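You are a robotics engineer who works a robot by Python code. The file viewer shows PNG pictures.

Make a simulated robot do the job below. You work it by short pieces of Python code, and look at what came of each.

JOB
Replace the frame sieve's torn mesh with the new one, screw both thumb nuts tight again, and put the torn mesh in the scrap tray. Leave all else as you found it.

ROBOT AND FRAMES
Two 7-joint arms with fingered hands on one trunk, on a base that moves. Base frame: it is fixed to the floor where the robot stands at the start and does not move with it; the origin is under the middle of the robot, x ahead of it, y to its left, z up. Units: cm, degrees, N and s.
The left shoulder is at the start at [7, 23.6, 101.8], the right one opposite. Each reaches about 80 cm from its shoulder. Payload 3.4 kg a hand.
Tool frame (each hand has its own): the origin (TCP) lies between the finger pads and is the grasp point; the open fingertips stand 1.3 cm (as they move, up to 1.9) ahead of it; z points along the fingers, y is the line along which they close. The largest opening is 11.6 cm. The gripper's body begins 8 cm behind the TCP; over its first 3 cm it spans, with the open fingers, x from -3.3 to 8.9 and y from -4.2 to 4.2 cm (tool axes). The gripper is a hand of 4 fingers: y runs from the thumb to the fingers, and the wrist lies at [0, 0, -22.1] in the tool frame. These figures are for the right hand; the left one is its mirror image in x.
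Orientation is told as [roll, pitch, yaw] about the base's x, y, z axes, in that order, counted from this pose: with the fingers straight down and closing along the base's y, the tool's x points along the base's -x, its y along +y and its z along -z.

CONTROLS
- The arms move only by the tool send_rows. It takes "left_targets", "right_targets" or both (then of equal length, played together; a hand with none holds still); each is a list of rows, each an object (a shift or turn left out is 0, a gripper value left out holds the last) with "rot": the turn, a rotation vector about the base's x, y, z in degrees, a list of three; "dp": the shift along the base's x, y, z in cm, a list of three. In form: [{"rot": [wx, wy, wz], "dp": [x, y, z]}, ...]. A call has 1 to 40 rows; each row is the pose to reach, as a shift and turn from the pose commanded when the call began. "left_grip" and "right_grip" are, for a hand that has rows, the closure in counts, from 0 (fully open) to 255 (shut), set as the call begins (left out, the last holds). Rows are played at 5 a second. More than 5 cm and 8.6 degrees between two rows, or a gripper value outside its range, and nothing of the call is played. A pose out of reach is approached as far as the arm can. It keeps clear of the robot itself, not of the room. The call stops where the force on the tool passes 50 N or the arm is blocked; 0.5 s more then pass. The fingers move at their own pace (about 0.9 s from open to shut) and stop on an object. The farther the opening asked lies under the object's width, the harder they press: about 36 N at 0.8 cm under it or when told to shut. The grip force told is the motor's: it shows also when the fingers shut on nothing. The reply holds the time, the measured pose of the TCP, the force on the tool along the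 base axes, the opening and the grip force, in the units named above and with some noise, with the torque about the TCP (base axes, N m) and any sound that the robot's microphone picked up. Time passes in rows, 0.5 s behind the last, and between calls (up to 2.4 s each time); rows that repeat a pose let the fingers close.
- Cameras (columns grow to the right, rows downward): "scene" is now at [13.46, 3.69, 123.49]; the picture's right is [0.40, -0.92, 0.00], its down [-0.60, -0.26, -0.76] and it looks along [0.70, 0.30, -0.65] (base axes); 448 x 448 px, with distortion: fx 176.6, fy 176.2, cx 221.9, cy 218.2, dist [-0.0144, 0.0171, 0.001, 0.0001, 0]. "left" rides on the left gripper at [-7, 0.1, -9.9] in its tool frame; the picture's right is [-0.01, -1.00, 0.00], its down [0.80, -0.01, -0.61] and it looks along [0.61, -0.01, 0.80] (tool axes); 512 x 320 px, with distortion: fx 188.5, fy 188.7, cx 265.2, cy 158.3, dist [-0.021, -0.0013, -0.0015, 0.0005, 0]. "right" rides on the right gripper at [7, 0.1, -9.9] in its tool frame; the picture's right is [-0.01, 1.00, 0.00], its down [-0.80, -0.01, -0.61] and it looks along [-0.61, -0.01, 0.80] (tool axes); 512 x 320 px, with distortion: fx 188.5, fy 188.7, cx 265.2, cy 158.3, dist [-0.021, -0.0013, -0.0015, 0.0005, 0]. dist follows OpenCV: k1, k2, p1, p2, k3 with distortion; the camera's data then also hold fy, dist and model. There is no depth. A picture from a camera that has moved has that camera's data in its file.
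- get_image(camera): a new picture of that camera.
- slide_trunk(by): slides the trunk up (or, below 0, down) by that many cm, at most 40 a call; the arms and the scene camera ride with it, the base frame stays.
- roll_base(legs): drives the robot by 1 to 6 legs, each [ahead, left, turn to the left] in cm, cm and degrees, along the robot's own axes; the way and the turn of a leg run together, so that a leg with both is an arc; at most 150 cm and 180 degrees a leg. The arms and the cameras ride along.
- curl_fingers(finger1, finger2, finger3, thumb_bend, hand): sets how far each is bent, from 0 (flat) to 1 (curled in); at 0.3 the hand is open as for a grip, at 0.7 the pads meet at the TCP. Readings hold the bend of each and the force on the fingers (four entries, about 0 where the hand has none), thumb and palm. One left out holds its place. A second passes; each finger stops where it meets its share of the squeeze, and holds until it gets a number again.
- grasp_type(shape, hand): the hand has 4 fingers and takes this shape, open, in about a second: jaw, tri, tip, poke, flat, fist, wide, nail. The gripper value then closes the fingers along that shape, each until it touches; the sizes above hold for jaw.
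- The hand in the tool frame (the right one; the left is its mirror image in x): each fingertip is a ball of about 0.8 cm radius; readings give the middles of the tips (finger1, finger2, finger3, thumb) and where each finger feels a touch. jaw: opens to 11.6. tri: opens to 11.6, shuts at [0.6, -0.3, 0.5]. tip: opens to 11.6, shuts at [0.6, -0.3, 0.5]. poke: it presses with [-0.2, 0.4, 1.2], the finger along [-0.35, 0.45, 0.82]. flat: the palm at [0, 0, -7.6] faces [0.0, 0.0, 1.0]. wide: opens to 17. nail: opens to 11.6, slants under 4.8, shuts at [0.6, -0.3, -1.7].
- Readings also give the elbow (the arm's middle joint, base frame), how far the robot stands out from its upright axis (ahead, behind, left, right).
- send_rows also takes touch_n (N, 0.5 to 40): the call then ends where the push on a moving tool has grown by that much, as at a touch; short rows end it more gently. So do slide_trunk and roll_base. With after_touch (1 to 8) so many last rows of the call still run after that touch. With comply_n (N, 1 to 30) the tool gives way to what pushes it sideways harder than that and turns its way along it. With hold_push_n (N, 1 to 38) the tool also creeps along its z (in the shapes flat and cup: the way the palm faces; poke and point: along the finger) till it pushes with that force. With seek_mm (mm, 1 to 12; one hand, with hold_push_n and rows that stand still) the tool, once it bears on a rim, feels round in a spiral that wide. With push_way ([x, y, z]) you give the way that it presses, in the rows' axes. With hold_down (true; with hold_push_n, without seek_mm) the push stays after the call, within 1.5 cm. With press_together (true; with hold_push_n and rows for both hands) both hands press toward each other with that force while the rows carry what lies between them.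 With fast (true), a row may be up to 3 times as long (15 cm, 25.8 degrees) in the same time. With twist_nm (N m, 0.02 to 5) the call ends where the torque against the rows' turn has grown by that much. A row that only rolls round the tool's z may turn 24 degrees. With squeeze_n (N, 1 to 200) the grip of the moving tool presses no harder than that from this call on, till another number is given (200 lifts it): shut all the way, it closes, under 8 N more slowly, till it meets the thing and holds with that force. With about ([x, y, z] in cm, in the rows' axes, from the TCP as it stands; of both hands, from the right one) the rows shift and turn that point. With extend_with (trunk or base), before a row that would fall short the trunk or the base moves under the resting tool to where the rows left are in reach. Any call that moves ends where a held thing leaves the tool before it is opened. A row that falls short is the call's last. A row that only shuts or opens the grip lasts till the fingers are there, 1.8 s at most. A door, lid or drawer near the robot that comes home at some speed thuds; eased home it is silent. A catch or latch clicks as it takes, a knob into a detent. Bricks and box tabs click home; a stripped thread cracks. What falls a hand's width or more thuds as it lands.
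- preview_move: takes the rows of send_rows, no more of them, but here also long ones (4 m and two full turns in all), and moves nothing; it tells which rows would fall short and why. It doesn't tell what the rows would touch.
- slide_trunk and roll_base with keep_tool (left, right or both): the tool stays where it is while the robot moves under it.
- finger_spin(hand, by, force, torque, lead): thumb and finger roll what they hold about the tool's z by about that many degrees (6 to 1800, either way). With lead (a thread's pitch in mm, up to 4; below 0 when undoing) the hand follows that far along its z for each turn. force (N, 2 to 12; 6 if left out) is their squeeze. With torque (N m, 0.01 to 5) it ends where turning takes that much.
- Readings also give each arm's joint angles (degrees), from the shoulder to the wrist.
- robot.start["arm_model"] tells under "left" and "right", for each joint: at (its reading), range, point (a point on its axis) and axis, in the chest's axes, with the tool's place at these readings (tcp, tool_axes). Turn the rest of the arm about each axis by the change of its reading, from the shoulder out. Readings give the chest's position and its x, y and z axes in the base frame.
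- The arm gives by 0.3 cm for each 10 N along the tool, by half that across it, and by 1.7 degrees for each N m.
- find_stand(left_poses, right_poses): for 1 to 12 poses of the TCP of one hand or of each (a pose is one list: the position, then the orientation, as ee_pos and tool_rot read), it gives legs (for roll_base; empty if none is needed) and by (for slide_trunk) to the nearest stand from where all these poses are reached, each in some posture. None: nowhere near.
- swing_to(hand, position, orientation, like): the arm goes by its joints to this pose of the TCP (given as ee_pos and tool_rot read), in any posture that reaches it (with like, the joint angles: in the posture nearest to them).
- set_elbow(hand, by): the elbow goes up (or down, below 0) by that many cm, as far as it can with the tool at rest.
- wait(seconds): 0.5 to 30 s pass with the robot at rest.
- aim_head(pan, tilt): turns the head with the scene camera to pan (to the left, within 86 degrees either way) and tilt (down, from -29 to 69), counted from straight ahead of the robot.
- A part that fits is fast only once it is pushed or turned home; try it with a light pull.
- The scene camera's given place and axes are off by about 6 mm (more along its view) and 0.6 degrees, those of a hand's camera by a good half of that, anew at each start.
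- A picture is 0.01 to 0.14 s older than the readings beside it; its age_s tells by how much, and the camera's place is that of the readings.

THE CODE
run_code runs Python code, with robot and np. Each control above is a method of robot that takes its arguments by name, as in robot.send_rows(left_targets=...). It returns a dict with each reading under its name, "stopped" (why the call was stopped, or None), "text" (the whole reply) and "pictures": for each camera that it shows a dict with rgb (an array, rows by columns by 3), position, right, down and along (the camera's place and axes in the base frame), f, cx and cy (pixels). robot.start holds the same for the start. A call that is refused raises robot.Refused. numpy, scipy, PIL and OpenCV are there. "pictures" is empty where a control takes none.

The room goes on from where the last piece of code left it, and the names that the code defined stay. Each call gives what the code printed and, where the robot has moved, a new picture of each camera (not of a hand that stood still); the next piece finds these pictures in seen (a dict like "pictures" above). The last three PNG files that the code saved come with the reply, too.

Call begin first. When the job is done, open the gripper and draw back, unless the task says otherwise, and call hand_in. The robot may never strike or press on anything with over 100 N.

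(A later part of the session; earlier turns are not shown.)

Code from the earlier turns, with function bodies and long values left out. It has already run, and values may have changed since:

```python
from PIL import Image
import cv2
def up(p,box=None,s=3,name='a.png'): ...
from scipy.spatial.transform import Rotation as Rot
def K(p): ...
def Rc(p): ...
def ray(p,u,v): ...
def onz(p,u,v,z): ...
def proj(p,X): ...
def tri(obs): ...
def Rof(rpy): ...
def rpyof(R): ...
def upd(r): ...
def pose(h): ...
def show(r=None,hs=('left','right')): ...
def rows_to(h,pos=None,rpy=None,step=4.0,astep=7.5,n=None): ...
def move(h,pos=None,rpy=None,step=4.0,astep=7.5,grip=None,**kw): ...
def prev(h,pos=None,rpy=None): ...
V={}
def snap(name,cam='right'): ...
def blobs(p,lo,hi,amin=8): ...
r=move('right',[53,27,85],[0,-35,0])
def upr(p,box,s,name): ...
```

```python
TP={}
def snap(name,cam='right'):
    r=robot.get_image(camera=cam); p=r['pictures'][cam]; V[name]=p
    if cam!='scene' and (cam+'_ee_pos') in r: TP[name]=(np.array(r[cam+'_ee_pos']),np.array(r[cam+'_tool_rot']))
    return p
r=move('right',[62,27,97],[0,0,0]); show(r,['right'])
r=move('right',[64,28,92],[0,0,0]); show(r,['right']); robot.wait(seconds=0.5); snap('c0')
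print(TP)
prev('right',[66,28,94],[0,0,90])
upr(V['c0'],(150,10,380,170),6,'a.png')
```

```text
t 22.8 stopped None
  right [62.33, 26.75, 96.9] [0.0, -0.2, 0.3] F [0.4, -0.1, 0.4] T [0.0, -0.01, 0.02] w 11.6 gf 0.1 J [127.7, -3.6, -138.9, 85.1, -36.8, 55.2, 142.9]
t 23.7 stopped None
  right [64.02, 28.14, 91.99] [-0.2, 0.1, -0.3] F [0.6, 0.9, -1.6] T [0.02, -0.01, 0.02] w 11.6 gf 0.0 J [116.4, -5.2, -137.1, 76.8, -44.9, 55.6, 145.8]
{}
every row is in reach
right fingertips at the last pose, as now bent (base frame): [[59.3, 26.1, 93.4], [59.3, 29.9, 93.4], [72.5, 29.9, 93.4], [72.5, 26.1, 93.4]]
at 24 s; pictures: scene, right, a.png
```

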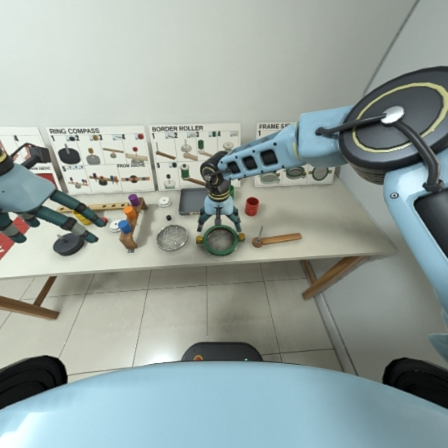

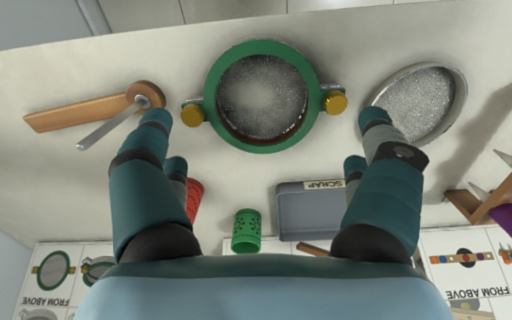

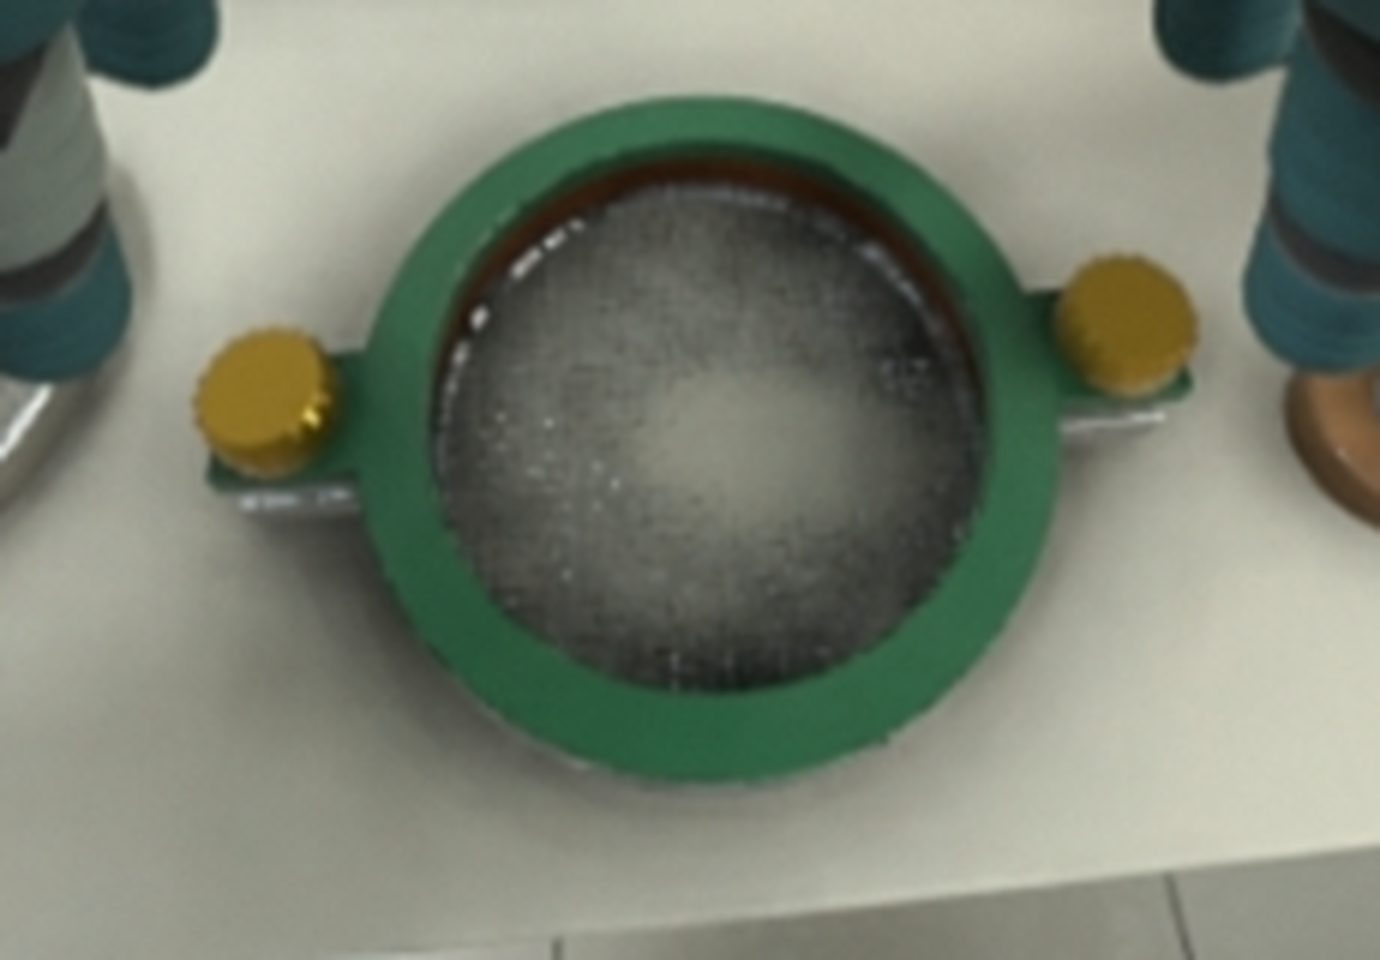

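```python
print('pin top',tri([(V['c0'],80,146),(V['r1'],130+436/5-.5,622/5-.5)]))
print('pin base',tri([(V['c0'],142,101),(V['r1'],130+490/5-.5,498/5-.5),(V['r2'],130+232/5-.5,572/5-.5)]))
def snapw(name,cam='right',t=0.5):
    upd(robot.wait(seconds=t)); p=snap(name,cam)
    if cam!='scene': TP[name]=pose(cam)
    return p
snapw('c0')
for i,(pos,yaw) in enumerate([((65,27,94),60),((66,27,94),120),((68,28,93),180)]):
    r=move('right',pos,[0,0,yaw]); show(r,['right']); snapw('c%d'%(i+1))
im=np.vstack([np.hstack([V['c0']['rgb'],V['c1']['rgb']]),np.hstack([V['c2']['rgb'],V['c3']['rgb']])]); Image.fromarray(im).resize((1536,960),Image.LANCZOS).save('a.png')
```

```text
pin top (array([65.26, 12.78, 89.21]), [0.08, 0.08])
pin base (array([65.24, 12.67, 78.97]), [0.04, 0.13, 0.14])
t 26.9 stopped None
  right [64.9, 26.97, 93.75] [0.5, -0.2, 60.1] F [0.1, 0.1, -0.3] T [0.0, 0.0, 0.01] w 11.6 gf 0.0 J [109.0, 4.5, -122.7, 76.4, -61.6, 66.3, 89.9]
t 29.4 stopped None
  right [65.99, 27.13, 94.22] [0.0, -0.2, 119.9] F [0.1, 0.2, 0.0] T [0.02, 0.0, 0.02] w 11.6 gf 0.1 J [104.0, 5.8, -116.0, 73.2, -68.6, 71.3, 30.4]
t 32.1 stopped None
  right [67.98, 27.95, 92.96] [0.1, 0.3, -179.9] F [-0.4, -0.1, 0.0] T [0.02, -0.04, 0.03] w 11.6 gf 0.1 J [97.6, 2.9, -111.0, 64.0, -74.0, 74.9, -32.5]
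at 33 s; pictures: scene, right, a.png
```

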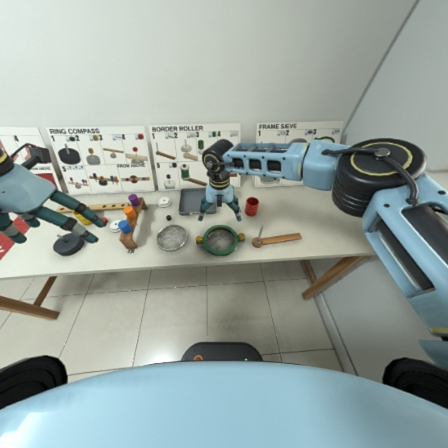

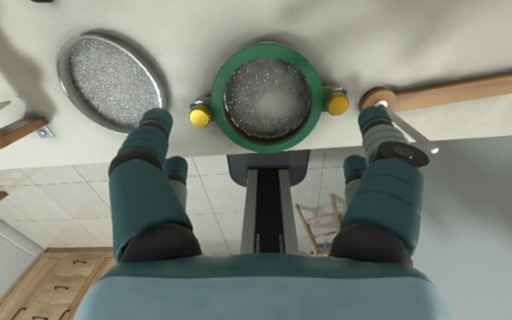

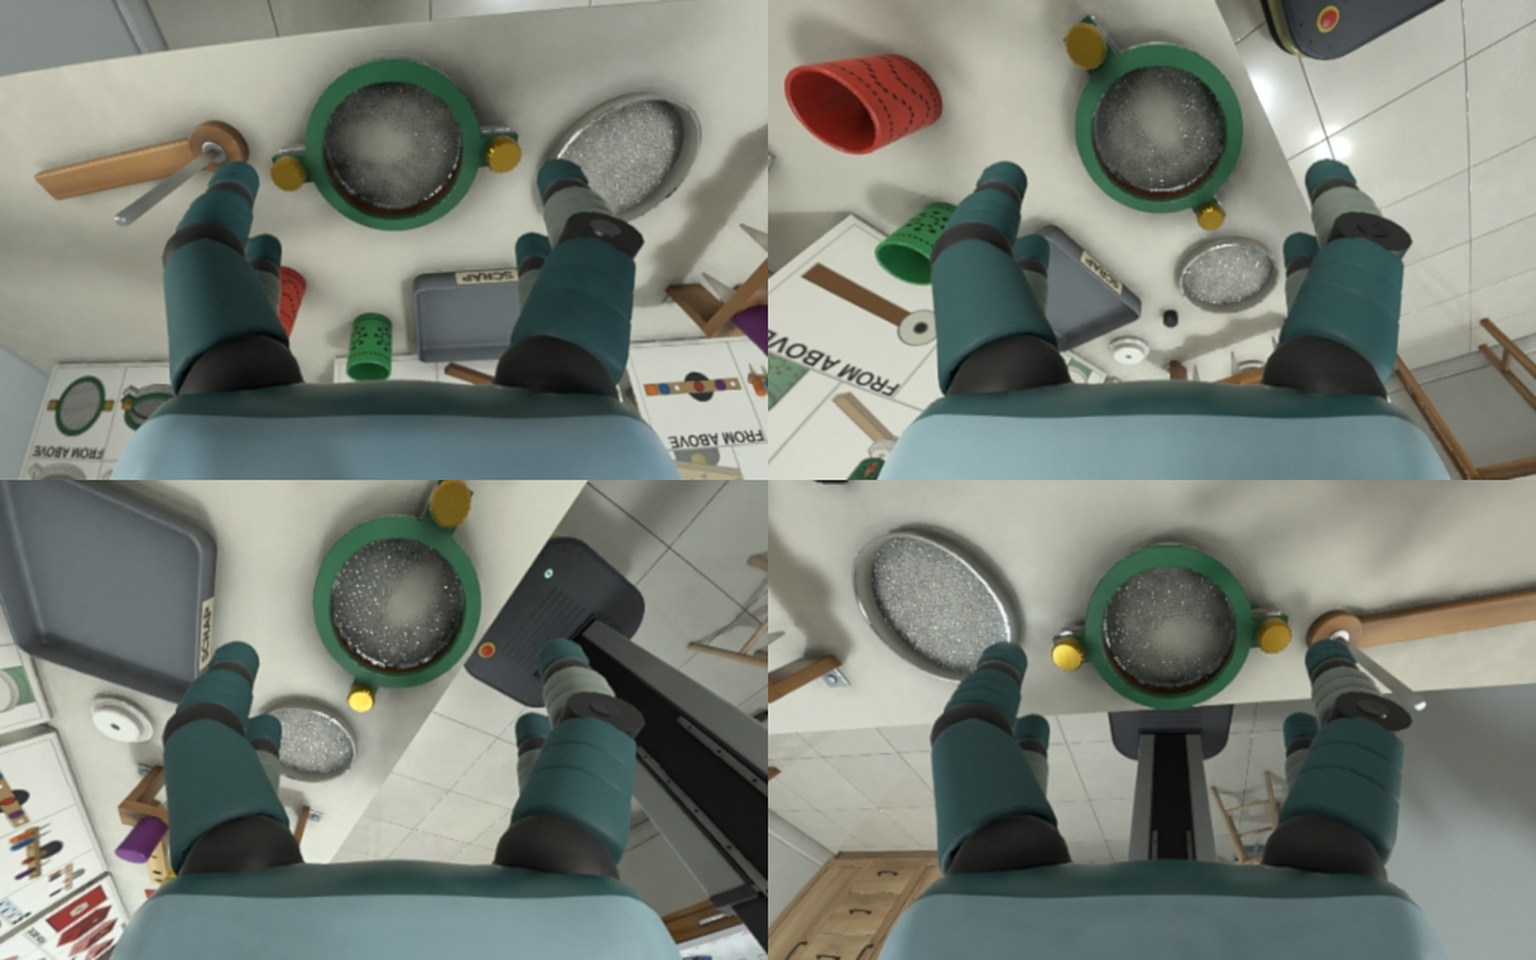

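```python
ps=[robot.get_image(camera='right')['pictures']['right'] for i in range(6)]
for p in ps: print(p['position'],np.round(p['along'],4).tolist(),[b[0] for b in blobs(p,(17,130,60),(32,255,255),60)])
for k in ['r0','r1','r2','r3','c0','c1','c2','c3']:
    print(k,[(b[0],b[1][2:].tolist()) for b in blobs(V[k],(17,130,60),(32,255,255),50)])
```

```text
[ 74.91  27.8  102.83] [-0.6024, 0.0058, -0.7982] [array([336.7, 103.7]), array([200.6, 115.9])]
[ 74.91  27.8  102.83] [-0.6024, 0.0058, -0.7982] [array([336.7, 103.7]), array([200.6, 115.9])]
[ 74.91  27.8  102.83] [-0.6024, 0.0058, -0.7982] [array([336.8, 103.8]), array([200.6, 115.9])]
[ 74.91  27.8  102.83] [-0.6024, 0.0058, -0.7982] [array([336.7, 103.7]), array([200.7, 115.9])]
[ 74.91  27.8  102.83] [-0.6024, 0.0058, -0.7982] [array([336.9, 103.8]), array([200.5, 116. ])]
[ 74.91  27.8  102.83] [-0.6024, 0.0058, -0.7982] [array([336.7, 103.7]), array([200.6, 115.9])]
r0 [(array([374.9,  97.9]), [11, 11, 89]), (array([302.5, 104.4]), [10, 10, 86])]
r1 [(array([356.5, 101.7]), [14, 14, 158]), (array([263.2, 109.2]), [14, 13, 137])]
r2 [(array([326.5, 115.8]), [17, 17, 220]), (array([216.1, 125.6]), [17, 16, 210])]
r3 [(array([67.1, 60.5]), [78, 54, 516]), (array([313.9, 139.9]), [14, 14, 143]), (array([222. , 145.4]), [13, 13, 136]), (array([504. , 170.7]), [21, 36, 449])]
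c0 [(array([335. , 102.8]), [23, 23, 392]), (array([191.6, 115.6]), [22, 22, 369])]
c1 [(array([211.2,  30.4]), [25, 30, 580]), (array([294.8, 144.4]), [17, 17, 209])]
c2 [(array([299.9,  15.2]), [25, 32, 636]), (array([240.3, 144.7]), [17, 16, 191])]
c3 [(array([336.8, 103.8]), [22, 22, 361]), (array([200.6, 115.9]), [20, 21, 303])]
at 33 s; pictures: none, as the robot has not moved
```

```python
for i in range(6):
    r=upd(robot.wait(seconds=0.5)); p=robot.get_image(camera='right')['pictures']['right']
    print(r['clock'],r['right_ee_pos'],r['right_tool_rot'],r['right_ft_force'],p['position'],np.round(p['along'],4).tolist(),[b[0] for b in blobs(p,(17,130,60),(32,255,255),60)], r['robot x, y, heading'],r['chest position'])
print(r['text'])
```

```text
33.1 [67.98, 27.92, 92.98] [0.0, 0.3, 179.9] [0.0, 0.1, -0.4] [ 74.91  27.79 102.83] [-0.6024, 0.0062, -0.7981] [array([336.7, 103.7]), array([200.6, 115.9])] [15.09, 26.62, -0.1] [15.38, 26.98, 119.55]
33.6 [67.98, 27.93, 92.98] [0.0, 0.3, 179.9] [-0.9, -1.1, -0.4] [ 74.91  27.79 102.83] [-0.6024, 0.0061, -0.7981] [array([336.7, 103.7]), array([200.7, 115.9])] [15.09, 26.62, -0.1] [15.38, 26.98, 119.55]
34.1 [67.98, 27.93, 92.98] [0.0, 0.3, 179.9] [0.0, 0.0, -0.2] [ 74.91  27.79 102.83] [-0.6024, 0.0061, -0.7981] [array([336.8, 103.6]), array([200.6, 116. ])] [15.09, 26.62, -0.1] [15.38, 26.98, 119.55]
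34.6 [67.98, 27.93, 92.98] [0.0, 0.3, 179.9] [0.3, -0.4, 0.0] [ 74.91  27.79 102.83] [-0.6024, 0.0062, -0.7981] [array([336.6, 103.6]), array([200.9, 115.9])] [15.09, 26.62, -0.1] [15.38, 26.98, 119.55]
35.1 [67.98, 27.93, 92.98] [0.0, 0.3, 179.9] [-0.2, -0.7, -0.4] [ 74.91  27.79 102.83] [-0.6024, 0.0061, -0.7981] [array([336.5, 103.6]), array([201.3, 116. ])] [15.09, 26.62, -0.1] [15.38, 26.98, 119.55]
35.6 [67.98, 27.93, 92.98] [0.0, 0.3, 179.9] [-0.3, 0.6, 0.0] [ 74.91  27.79 102.83] [-0.6024, 0.0062, -0.7981] [array([337. , 103.6]), array([200.5, 116. ])] [15.09, 26.62, -0.1] [15.38, 26.98, 119.55]
clock: 35.6
left_ee_pos: [47.89, 58.57, 111.24]
left_tool_rot: [0.0, 0.1, -0.2]
left_ft_force: [-1.2, -0.1, 0.2]
left_mean force: [0.03, -0.05, 0.18]
left_wrist_torque: [0.0, 0.01, 0.01]
left_width: 11.62
left_finger_force: 0.0
left_shape: jaw
left_bend: [0.3, 0.3, 0.3, 0.3]
left_finger forces: [0.0, 0.0, 0.1, 0.0, 0.0, 0.1]
left_fingertips: [[-1.9, 6.55, 0.5], [1.92, 6.57, 0.52], [1.86, -6.57, 0.44], [-1.92, -6.58, 0.51]]
left_joint angles: [67.8, 82.2, -37.1, 129.0, 108.3, -115.5, 139.6]
left_elbow: [27.95, 77.45, 119.79]
right_ee_pos: [67.98, 27.93, 92.98]
right_tool_rot: [0.0, 0.3, 179.9]
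right_ft_force: [-0.3, 0.6, 0.0]
right_mean force: [0.02, -0.11, 0.07]
right_wrist_torque: [-0.03, -0.05, 0.0]
right_width: 11.6
right_finger_force: 0.0
right_shape: jaw
right_bend: [0.3, 0.3, 0.3, 0.3]
right_finger forces: [0.1, 0.0, 0.1, 0.0, 0.1, 0.0]
right_fingertips: [[1.91, 6.62, 0.48], [-1.87, 6.63, 0.52], [-1.83, -6.59, 0.46], [1.97, -6.51, 0.5]]
right_joint angles: [97.7, 3.0, -111.0, 64.2, -74.0, 74.9, -32.4]
right_elbow: [49.29, 4.18, 122.03]
trunk travel left (down, up): [-70.3, 23.7]
robot x, y, heading: [15.09, 26.62, -0.1]
stands out: [62.4, 26.3, 57.6, 29.8]
chest position: [15.38, 26.98, 119.55]
chest axes: [[1.0, -0.0025, -0.0026], [0.0025, 1.0, -0.0014], [0.0026, 0.0014, 1.0]]
head pan, tilt: [0.0, 50.1]
at 36 s; pictures: scene
```

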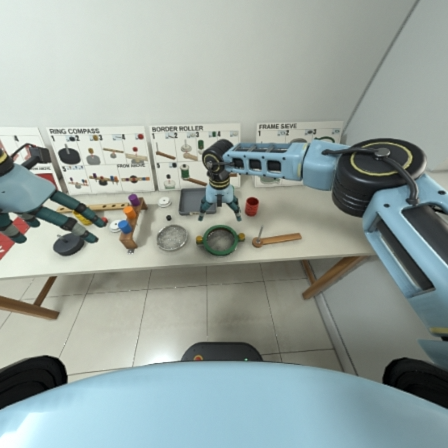

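```python
from scipy.optimize import least_squares
def contours(p,kind,S=4,amin=60):
    im=cv2.resize(p['rgb'].astype(np.float32),None,fx=S,fy=S,interpolation=cv2.INTER_CUBIC)
    Rr,G,B=im[...,0],im[...,1],im[...,2]; s=Rr+G+B+1
    if kind=='green': m=((G-Rr)/s>0.11)&((G-B)/s>0.06)
    elif kind=='yellow': m=((Rr-B)/s>0.2)&((G-B)/s>0.16)&(Rr>G*0.98)
    cs,h=cv2.findContours(m.astype(np.uint8),cv2.RETR_LIST,cv2.CHAIN_APPROX_NONE)
    return [(c[:,0,:]+0.5)/S-0.5 for c in cs if cv2.contourArea(c)>amin*S*S]
def rays(p,uv):
    x=cv2.undistortPoints(np.array(uv,float).reshape(-1,1,2),K(p),np.array(p['dist'],float))[:,0]
    return np.c_[x,np.ones(len(x))]
def corr(p,e):
    q=dict(p); R=Rc(p).T
    q['position']=np.array(p['position'])+R@e[:3]
    R2=R@Rot.from_rotvec(e[3:6],degrees=True).as_matrix()
    q['right'],q['down'],q['along']=R2[:,0],R2[:,1],R2[:,2]
    return q
def atz(p,xc,z):
    d=xc@Rc(p); o=p['position']; return o[:2]+d[:,:2]*((z-o[2])/d[:,2])[:,None]
def dmin(p,xc,c,z0,z1):
    a=atz(p,xc,z0)-c;b=atz(p,xc,z1)-c; ab=b-a
    t=np.clip(-(a*ab).sum(1)/((ab*ab).sum(1)+1e-12),0,1); return np.linalg.norm(a+ab*t[:,None],axis=1)
def dmax(p,xc,c,z0,z1):
    return np.maximum(np.linalg.norm(atz(p,xc,z0)-c,axis=1),np.linalg.norm(atz(p,xc,z1)-c,axis=1))
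keys=['r1','r2','r3','c0','c1','c2','c3']
D={}
C0=np.array([65.9,27.9]);NL=np.array([65.35,36.4]);NR=np.array([66.5,19.3])
for k in keys:
    p=V[k]; d={}
    g=np.vstack(contours(p,'green'))[::4]; xc=rays(p,g); P=atz(p,xc,79.2)-C0; rr=np.linalg.norm(P,axis=1)
    ear=np.abs(P@np.array([1,0.07]))<2.2
    d['out']=xc[(rr>6)&(rr<7.6)&~ear]; d['in']=xc[(rr>4.5)&(rr<5.9)]
    y=np.vstack(contours(p,'yellow'))[::3]; xc=rays(p,y); P=atz(p,xc,80.5)
    d['L']=xc[np.linalg.norm(P-NL,axis=1)<2.5]; d['R']=xc[np.linalg.norm(P-NR,axis=1)<2.5]
    D[k]=d; print(k,{a:len(b) for a,b in d.items()})
def res(x,det=False):
    e=x[:6]; c=x[6:8]; ro,ri,z0,z1=x[8:12]; L=x[12:14]; R_=x[14:16]; rn,n0,n1=x[16:19]
    out=[e[:3]/0.25*0.05,e[3:]/0.3*0.05]
    for i,k in enumerate(keys):
        ee=x[19+6*i:25+6*i]; out+=[ee[:3]/0.03*0.05,ee[3:]/0.08*0.05]
        p=corr(V[k],e+ee); d=D[k]
        rs=[dmin(p,d['out'],c,z0,z1)-ro,dmax(p,d['in'],c,z0,z1)-ri,dmin(p,d['L'],L,n0,n1)-rn,dmin(p,d['R'],R_,n0,n1)-rn]
        if det: print(k,[(round(float(np.median(a)),3),round(float(np.std(a)),3)) for a in rs],ee)
        out+=[a*0.3 for a in rs]
    return np.concatenate(out)
x0=np.r_[np.zeros(6),C0,6.7,5.4,78.8,79.4,NL,NR,1.2,79.6,81.3,np.zeros(6*len(keys))]
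s=least_squares(res,x0,loss='soft_l1',f_scale=0.05); x=s.x
print('cam',x[:6],'c',x[6:8],'ro ri z0 z1',x[8:12],'L',x[12:14],'R',x[14:16],'rn n0 n1',x[16:19]); _=res(x,True)
```

```text
r1 {'out': 186, 'in': 112, 'L': 54, 'R': 51}
r2 {'out': 198, 'in': 159, 'L': 65, 'R': 61}
r3 {'out': 155, 'in': 83, 'L': 52, 'R': 50}
c0 {'out': 295, 'in': 178, 'L': 87, 'R': 84}
c1 {'out': 261, 'in': 220, 'L': 64, 'R': 105}
c2 {'out': 258, 'in': 260, 'L': 65, 'R': 114}
c3 {'out': 246, 'in': 169, 'L': 89, 'R': 83}
cam [ 0.3  -2.39  5.69 -0.04  0.08 -0.88] c [65.53 27.87] ro ri z0 z1 [ 5.74  4.66 77.9  78.06] L [64.83 34.69] R [66.19 20.92] rn n0 n1 [ 0.97 78.67 79.38]
r1 [(0.017, 0.308), (0.027, 0.07), (-0.007, 0.063), (-0.033, 0.056)] [ 1.13 -0.47  1.22  0.2   0.07  0.01]
r2 [(0.008, 0.103), (0.023, 0.048), (-0.011, 0.056), (-0.011, 0.067)] [ 0.01  0.08  0.54 -0.1   0.03  0.  ]
r3 [(0.118, 0.428), (-0.248, 0.167), (0.018, 0.108), (0.018, 0.225)] [-0.01 -0.    0.63 -0.7  -0.08 -0.04]
c0 [(0.006, 0.349), (-0.011, 0.047), (-0.006, 0.033), (0.006, 0.042)] [-0.06  0.   -0.55  0.02 -0.1  -0.02]
c1 [(0.009, 0.122), (0.003, 0.045), (-0.045, 0.051), (0.004, 0.046)] [ 0.02 -0.02 -0.17  0.08  0.12  0.04]
c2 [(-0.004, 0.021), (0.011, 0.042), (-0.034, 0.076), (0.027, 0.033)] [ 0.01 -0.02  0.    0.02  0.05 -0.04]
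c3 [(-0.01, 0.396), (0.008, 0.05), (-0.004, 0.092), (0.006, 0.048)] [-0.3   0.37 -0.09 -0.04 -0.09  0.03]
at 36 s; pictures: none, as the robot has not moved
```

```python
def rob(r,s=0.5): return np.sign(r)*s*np.sqrt(np.log1p((r/s)**2))
def res(x,det=False):
    e=x[:6]; c=x[6:8]; ro,ri,z0,z1=x[8:12]; L=x[12:14]; R_=x[14:16]; rn,n0,n1=x[16:19]
    out=[e[:3]/0.25,e[3:]/0.3]
    for i,k in enumerate(keys):
        ee=x[19+6*i:25+6*i]; out+=[ee[:3]/0.04,ee[3:]/0.1]
        p=corr(V[k],e+ee); d=D[k]
        sc=lambda q,z:188/np.linalg.norm(p['position']-np.r_[q,z])
        rs=[(dmin(p,d['out'],c,z0,z1)-ro)*sc(c,z1),(dmax(p,d['in'],c,z0,z1)-ri)*sc(c,z1),(dmin(p,d['L'],L,n0,n1)-rn)*sc(L,n1),(dmin(p,d['R'],R_,n0,n1)-rn)*sc(R_,n1)]
        if det: print(k,[(round(float(np.median(a)),2),round(float(np.median(np.abs(a))),2)) for a in rs],ee)
        out+=[rob(a)*1.0 for a in rs]
    return np.concatenate(out)
s=least_squares(res,x0); x=s.x
print('cam',x[:6],'c',x[6:8],'ro ri z0 z1',x[8:12],'L',x[12:14],'R',x[14:16],'rn n0 n1',x[16:19]); _=res(x,True)
ER=x[:6].copy()
def circ(c,r,z,n=90):
    t=np.linspace(0,2*np.pi,n); return np.c_[c[0]+r*np.cos(t),c[1]+r*np.sin(t),np.full(n,z)]
def overlay(p,curves,box,s,name,rot=False,pts=()):
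    im=np.array(Image.fromarray(p['rgb']).crop(box).resize((int((box[2]-box[0])*s),int((box[3]-box[1])*s)),Image.LANCZOS))
    cols=[(255,0,0),(0,0,255),(255,0,255),(0,255,255)]
    for i,c in enumerate(curves):
        uv=(proj(p,c)+0.5-np.array(box[:2]))*s
        for q in uv: cv2.circle(im,(int(q[0]),int(q[1])),1,cols[i%4],-1)
    for X in pts:
        q=((proj(p,X)+0.5-np.array(box[:2]))*s)[0]; cv2.drawMarker(im,(int(q[0]),int(q[1])),(255,0,0),cv2.MARKER_CROSS,14,1)
    im=Image.fromarray(im)
    if rot: im=im.rotate(180)
    im.save(name)
cv=[circ(x[6:8],x[8],x[11]),circ(x[6:8],x[9],x[11]),circ(x[12:14],x[16],x[18],30),circ(x[14:16],x[16],x[18],30),circ(x[12:14],x[16],x[17],30),circ(x[14:16],x[16],x[17],30),circ(x[6:8],x[8],x[10])]
overlay(corr(V['r3'],ER),cv,(200,90,340,175),10,'a.png',True)
overlay(corr(V['c3'],ER),cv,(170,30,370,165),7,'b.png',True)
```

```text
cam [ 0.01 -0.02 -0.08 -0.42  0.14 -0.16] c [65.8 27.7] ro ri z0 z1 [ 6.82  5.54 80.22 80.39] L [65.07 35.92] R [66.5  19.45] rn n0 n1 [ 1.17 80.9  81.68]
r1 [(-0.07, 0.12), (0.05, 0.24), (-0.09, 0.17), (-0.25, 0.29)] [-0.01 -0.05 -0.01  0.17 -0.05 -0.05]
r2 [(0.04, 0.17), (0.15, 0.21), (-0.07, 0.15), (-0.05, 0.19)] [-0.02  0.04  0.04 -0.14 -0.06 -0.03]
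r3 [(0.06, 3.32), (-0.19, 0.24), (0.2, 0.38), (0.16, 0.43)] [ 0.01 -0.   -0.01 -0.    0.05  0.  ]
c0 [(0.01, 0.12), (-0.09, 0.2), (0.03, 0.15), (0.05, 0.14)] [ 0.01  0.01  0.   -0.06  0.04  0.01]
c1 [(0.0, 0.12), (-0.06, 0.18), (-0.15, 0.25), (-0.01, 0.19)] [ 0.02  0.02 -0.02 -0.08  0.03  0.03]
c2 [(-0.01, 0.09), (0.01, 0.19), (-0.32, 0.38), (0.21, 0.23)] [ 0.02 -0.02  0.01  0.05  0.06 -0.01]
c3 [(-0.07, 0.15), (0.09, 0.22), (0.05, 0.3), (0.02, 0.16)] [-0.02 -0.   -0.01  0.02 -0.06  0.03]
at 36 s; pictures: a.png, b.png
```

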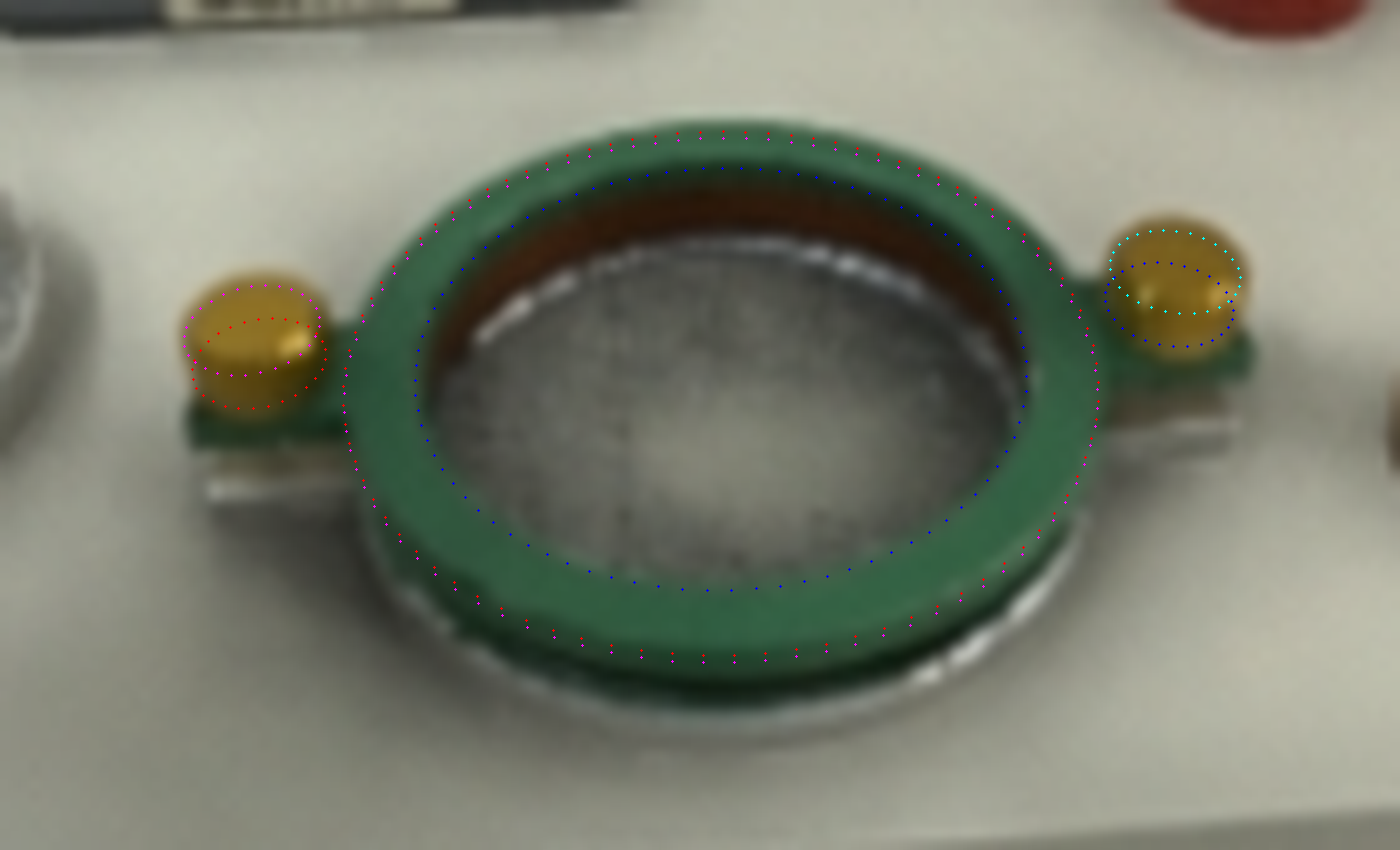

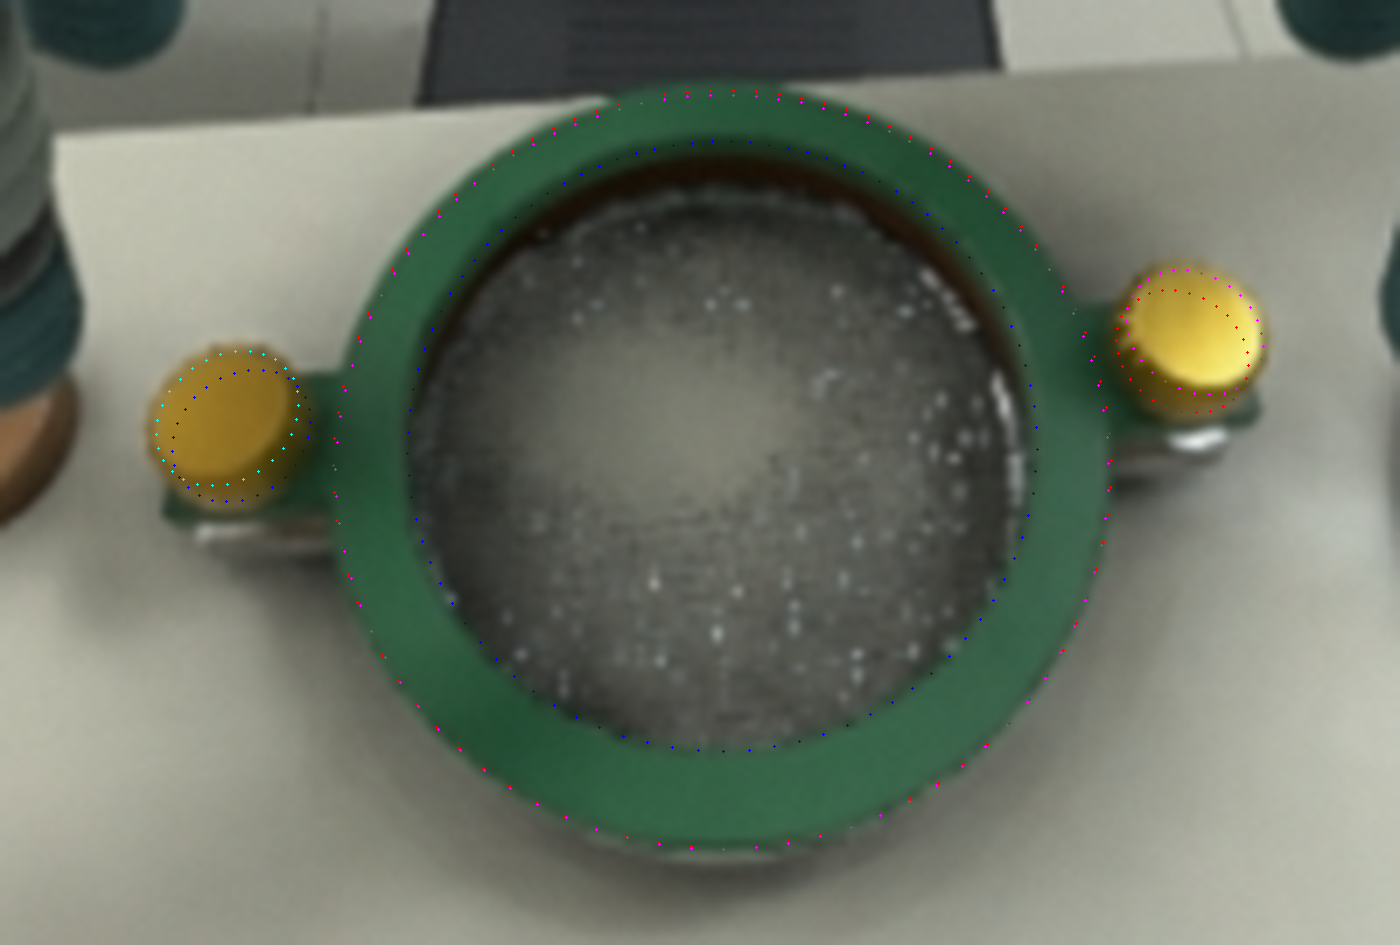

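```python
def cs(k): return corr(V[k],ER)
r=move('right',[64,28,97],[0,0,120]); 
prev('right',[62,42,95],[0,0,60])
r=move('right',[62,42,95],[0,0,60]); show(r,['right']); snapw('m1')
r=move('right',[62,42,95],[0,0,0]); show(r,['right']); snapw('m2')
upr(V['m1'],(190,20,390,170),7,'a.png');upr(V['m2'],(190,20,390,170),7,'b.png')
print(robot.find_stand(left_poses=[[66,28,80,0,0,-85],[66,47,79,0,0,-85],[88,39,80,0,0,-85],[88,39,90,0,0,-85],[65,36,82,0,0,0]],right_poses=[[66,28,80,0,0,95],[66.5,19.5,82,0,0,90],[66,0,100,0,0,95]]))
```

```text
every row is in reach
right fingertips at the last pose, as now bent (base frame): [[55.5, 43.6, 94.6], [57.4, 46.9, 94.6], [68.8, 40.4, 94.6], [66.9, 37.1, 94.5]]
t 40.0 stopped None
  right [62.08, 41.94, 95.09] [0.2, -0.2, 60.0] F [0.6, -0.1, 0.2] T [0.01, 0.03, 0.02] w 11.6 gf 0.0 J [102.2, -23.5, -117.5, 45.8, -58.3, 75.6, 92.3]
t 42.7 stopped None
  right [62.22, 42.18, 94.93] [-0.2, 0.1, -0.1] F [0.1, -0.1, -0.5] T [-0.01, 0.02, 0.0] w 11.6 gf 0.1 J [98.4, -23.4, -112.3, 43.7, -65.7, 78.5, 153.0]
{'stopped': None, 'text': 'legs: [[15.0, 0.0, 0.0], [0.0, 0.0, -15.0]]\nby: -10.0', 'legs': [[15.0, 0.0, 0.0], [0.0, 0.0, -15.0]], 'by': -10.0, 'pictures': {}}
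at 43 s; pictures: scene, right, a.png, b.png
```

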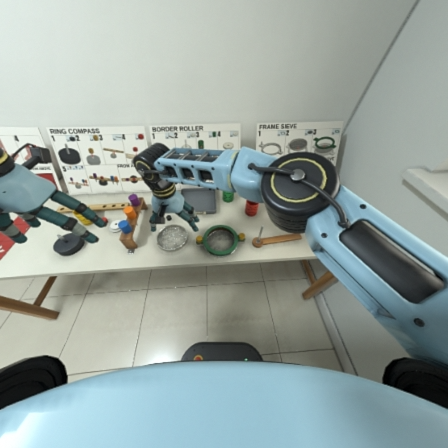

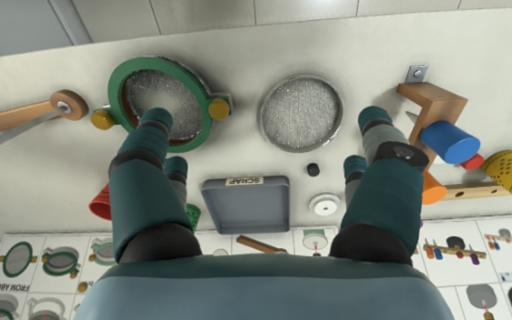

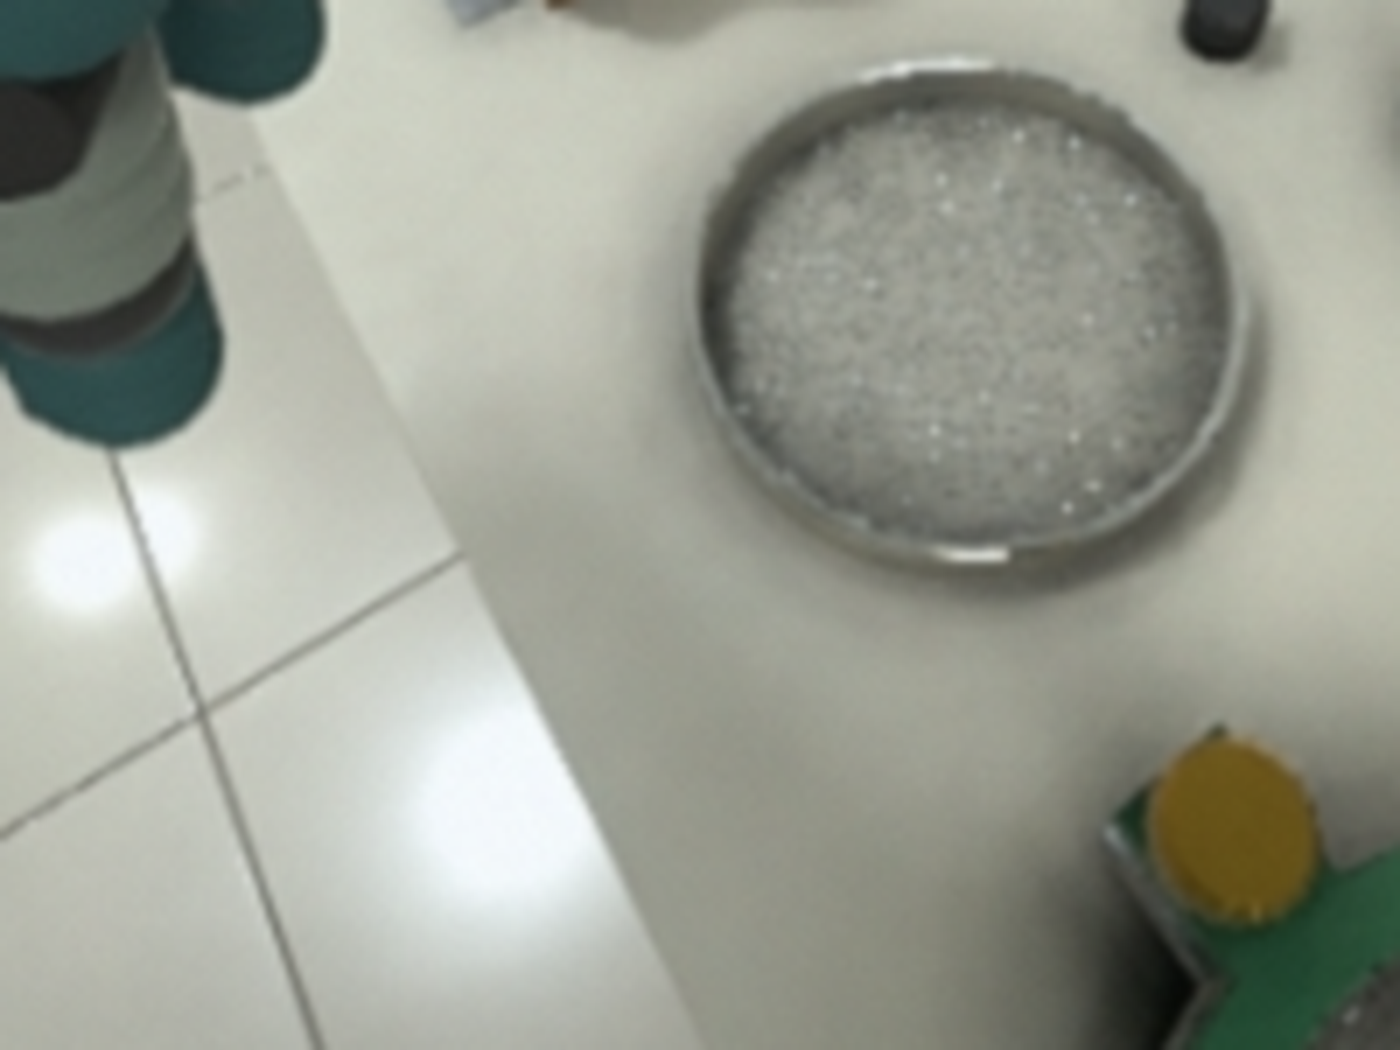

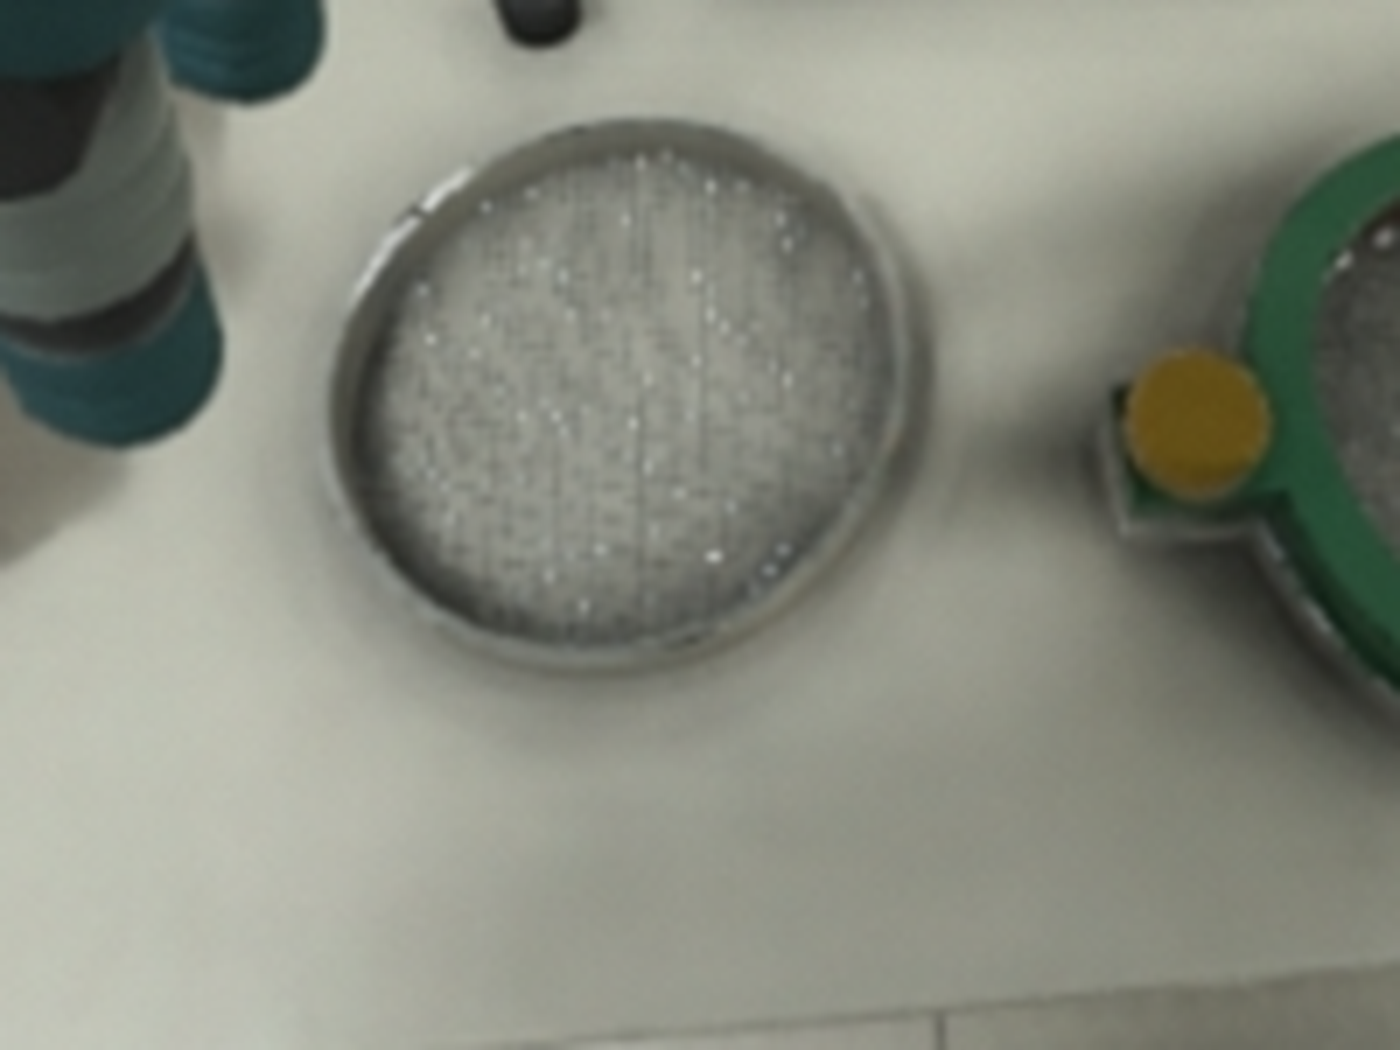

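```python
def unr(pts,box,s): return [(box[2]-X/s-0.5,box[3]-Y/s-0.5) for X,Y in pts]
bx=(190,20,390,170)
o1=unr([(950,58),(695,300),(1250,320),(800,115),(1100,95),(1200,190),(740,170),(970,560),(1150,505),(780,475)],bx,7)
o2=unr([(640,118),(330,400),(915,340),(450,180),(800,175),(880,245),(600,668),(400,580),(820,535)],bx,7)
def rr(x): return np.concatenate([np.linalg.norm(atz(cs(k),rays(V[k],o),x[3])-x[:2],axis=1)-x[2] for k,o in (('m1',o1),('m2',o2))])
s=least_squares(rr,[66,47,6,79]); print(s.x,s.fun); M=s.x
cv=[circ(M[:2],M[2],M[3]),circ(M[:2],M[2]-0.3,77.5)]
overlay(cs('m2'),cv,bx,7,'a.png',True)
overlay(cs('c3'),cv,(40,10,240,160),7,'b.png',True)
print('black nut',tri([(cs('m2'),313,170),(cs('c1'),(1171-768)/1.5,318/1.5)]))
print('white',tri([(cs('m2'),325,207),(cs('c1'),(1129-768)/1.5,352/1.5),(cs('c2'),116/1.5,(727-480)/1.5)]))
print('bracket',tri([(cs('m2'),417,73),(cs('c3'),(836-768)/1.5,(678-480)/1.5)]))
for uv in [(203,181),(289,176),(289,232),(212,234)]: print('tray',onz(cs('m2'),*uv,79.5))
for uv in [(60,47),(250,25),(500,6)]: print('edge',onz(cs('m2'),*uv,77.5))
for uv in [(398,88),(445,95),(465,100),(410,115)]: print('stand',onz(cs('m2'),*uv,77.5),onz(cs('m2'),*uv,85))
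```

```text
[67.87 47.43  6.15 78.86] [ 0.17  0.03  0.02 -0.11  0.02 -0.19 -0.05  0.15  0.04 -0.01  0.08 -0.08
  0.18  0.17 -0.26  0.04  0.21 -0.11 -0.3 ]
black nut (array([77.71, 50.67, 78.99]), [0.15, 0.15])
white (array([87.67, 54.64, 79.6 ]), [0.1, 0.34, 0.26])
bracket (array([61.33, 62.15, 78.16]), [0.25, 0.25])
tray [80.18 30.31 79.5 ]
tray [78.91 46.38 79.5 ]
tray [97.65 47.77 79.5 ]
tray [98.63 28.67 79.5 ]
edge [58.14 15.51 77.5 ]
edge [56.29 40.3  77.5 ]
edge [54.07 69.49 77.5 ]
stand [63.69 61.12 77.5 ] [61.36 55.92 85.  ]
stand [64.65 68.64 77.5 ] [62.05 61.37 85.  ]
stand [65.38 72.21 77.5 ] [62.58 63.96 85.  ]
stand [67.85 64.8  77.5 ] [64.37 58.59 85.  ]
at 43 s; pictures: a.png, b.png
```

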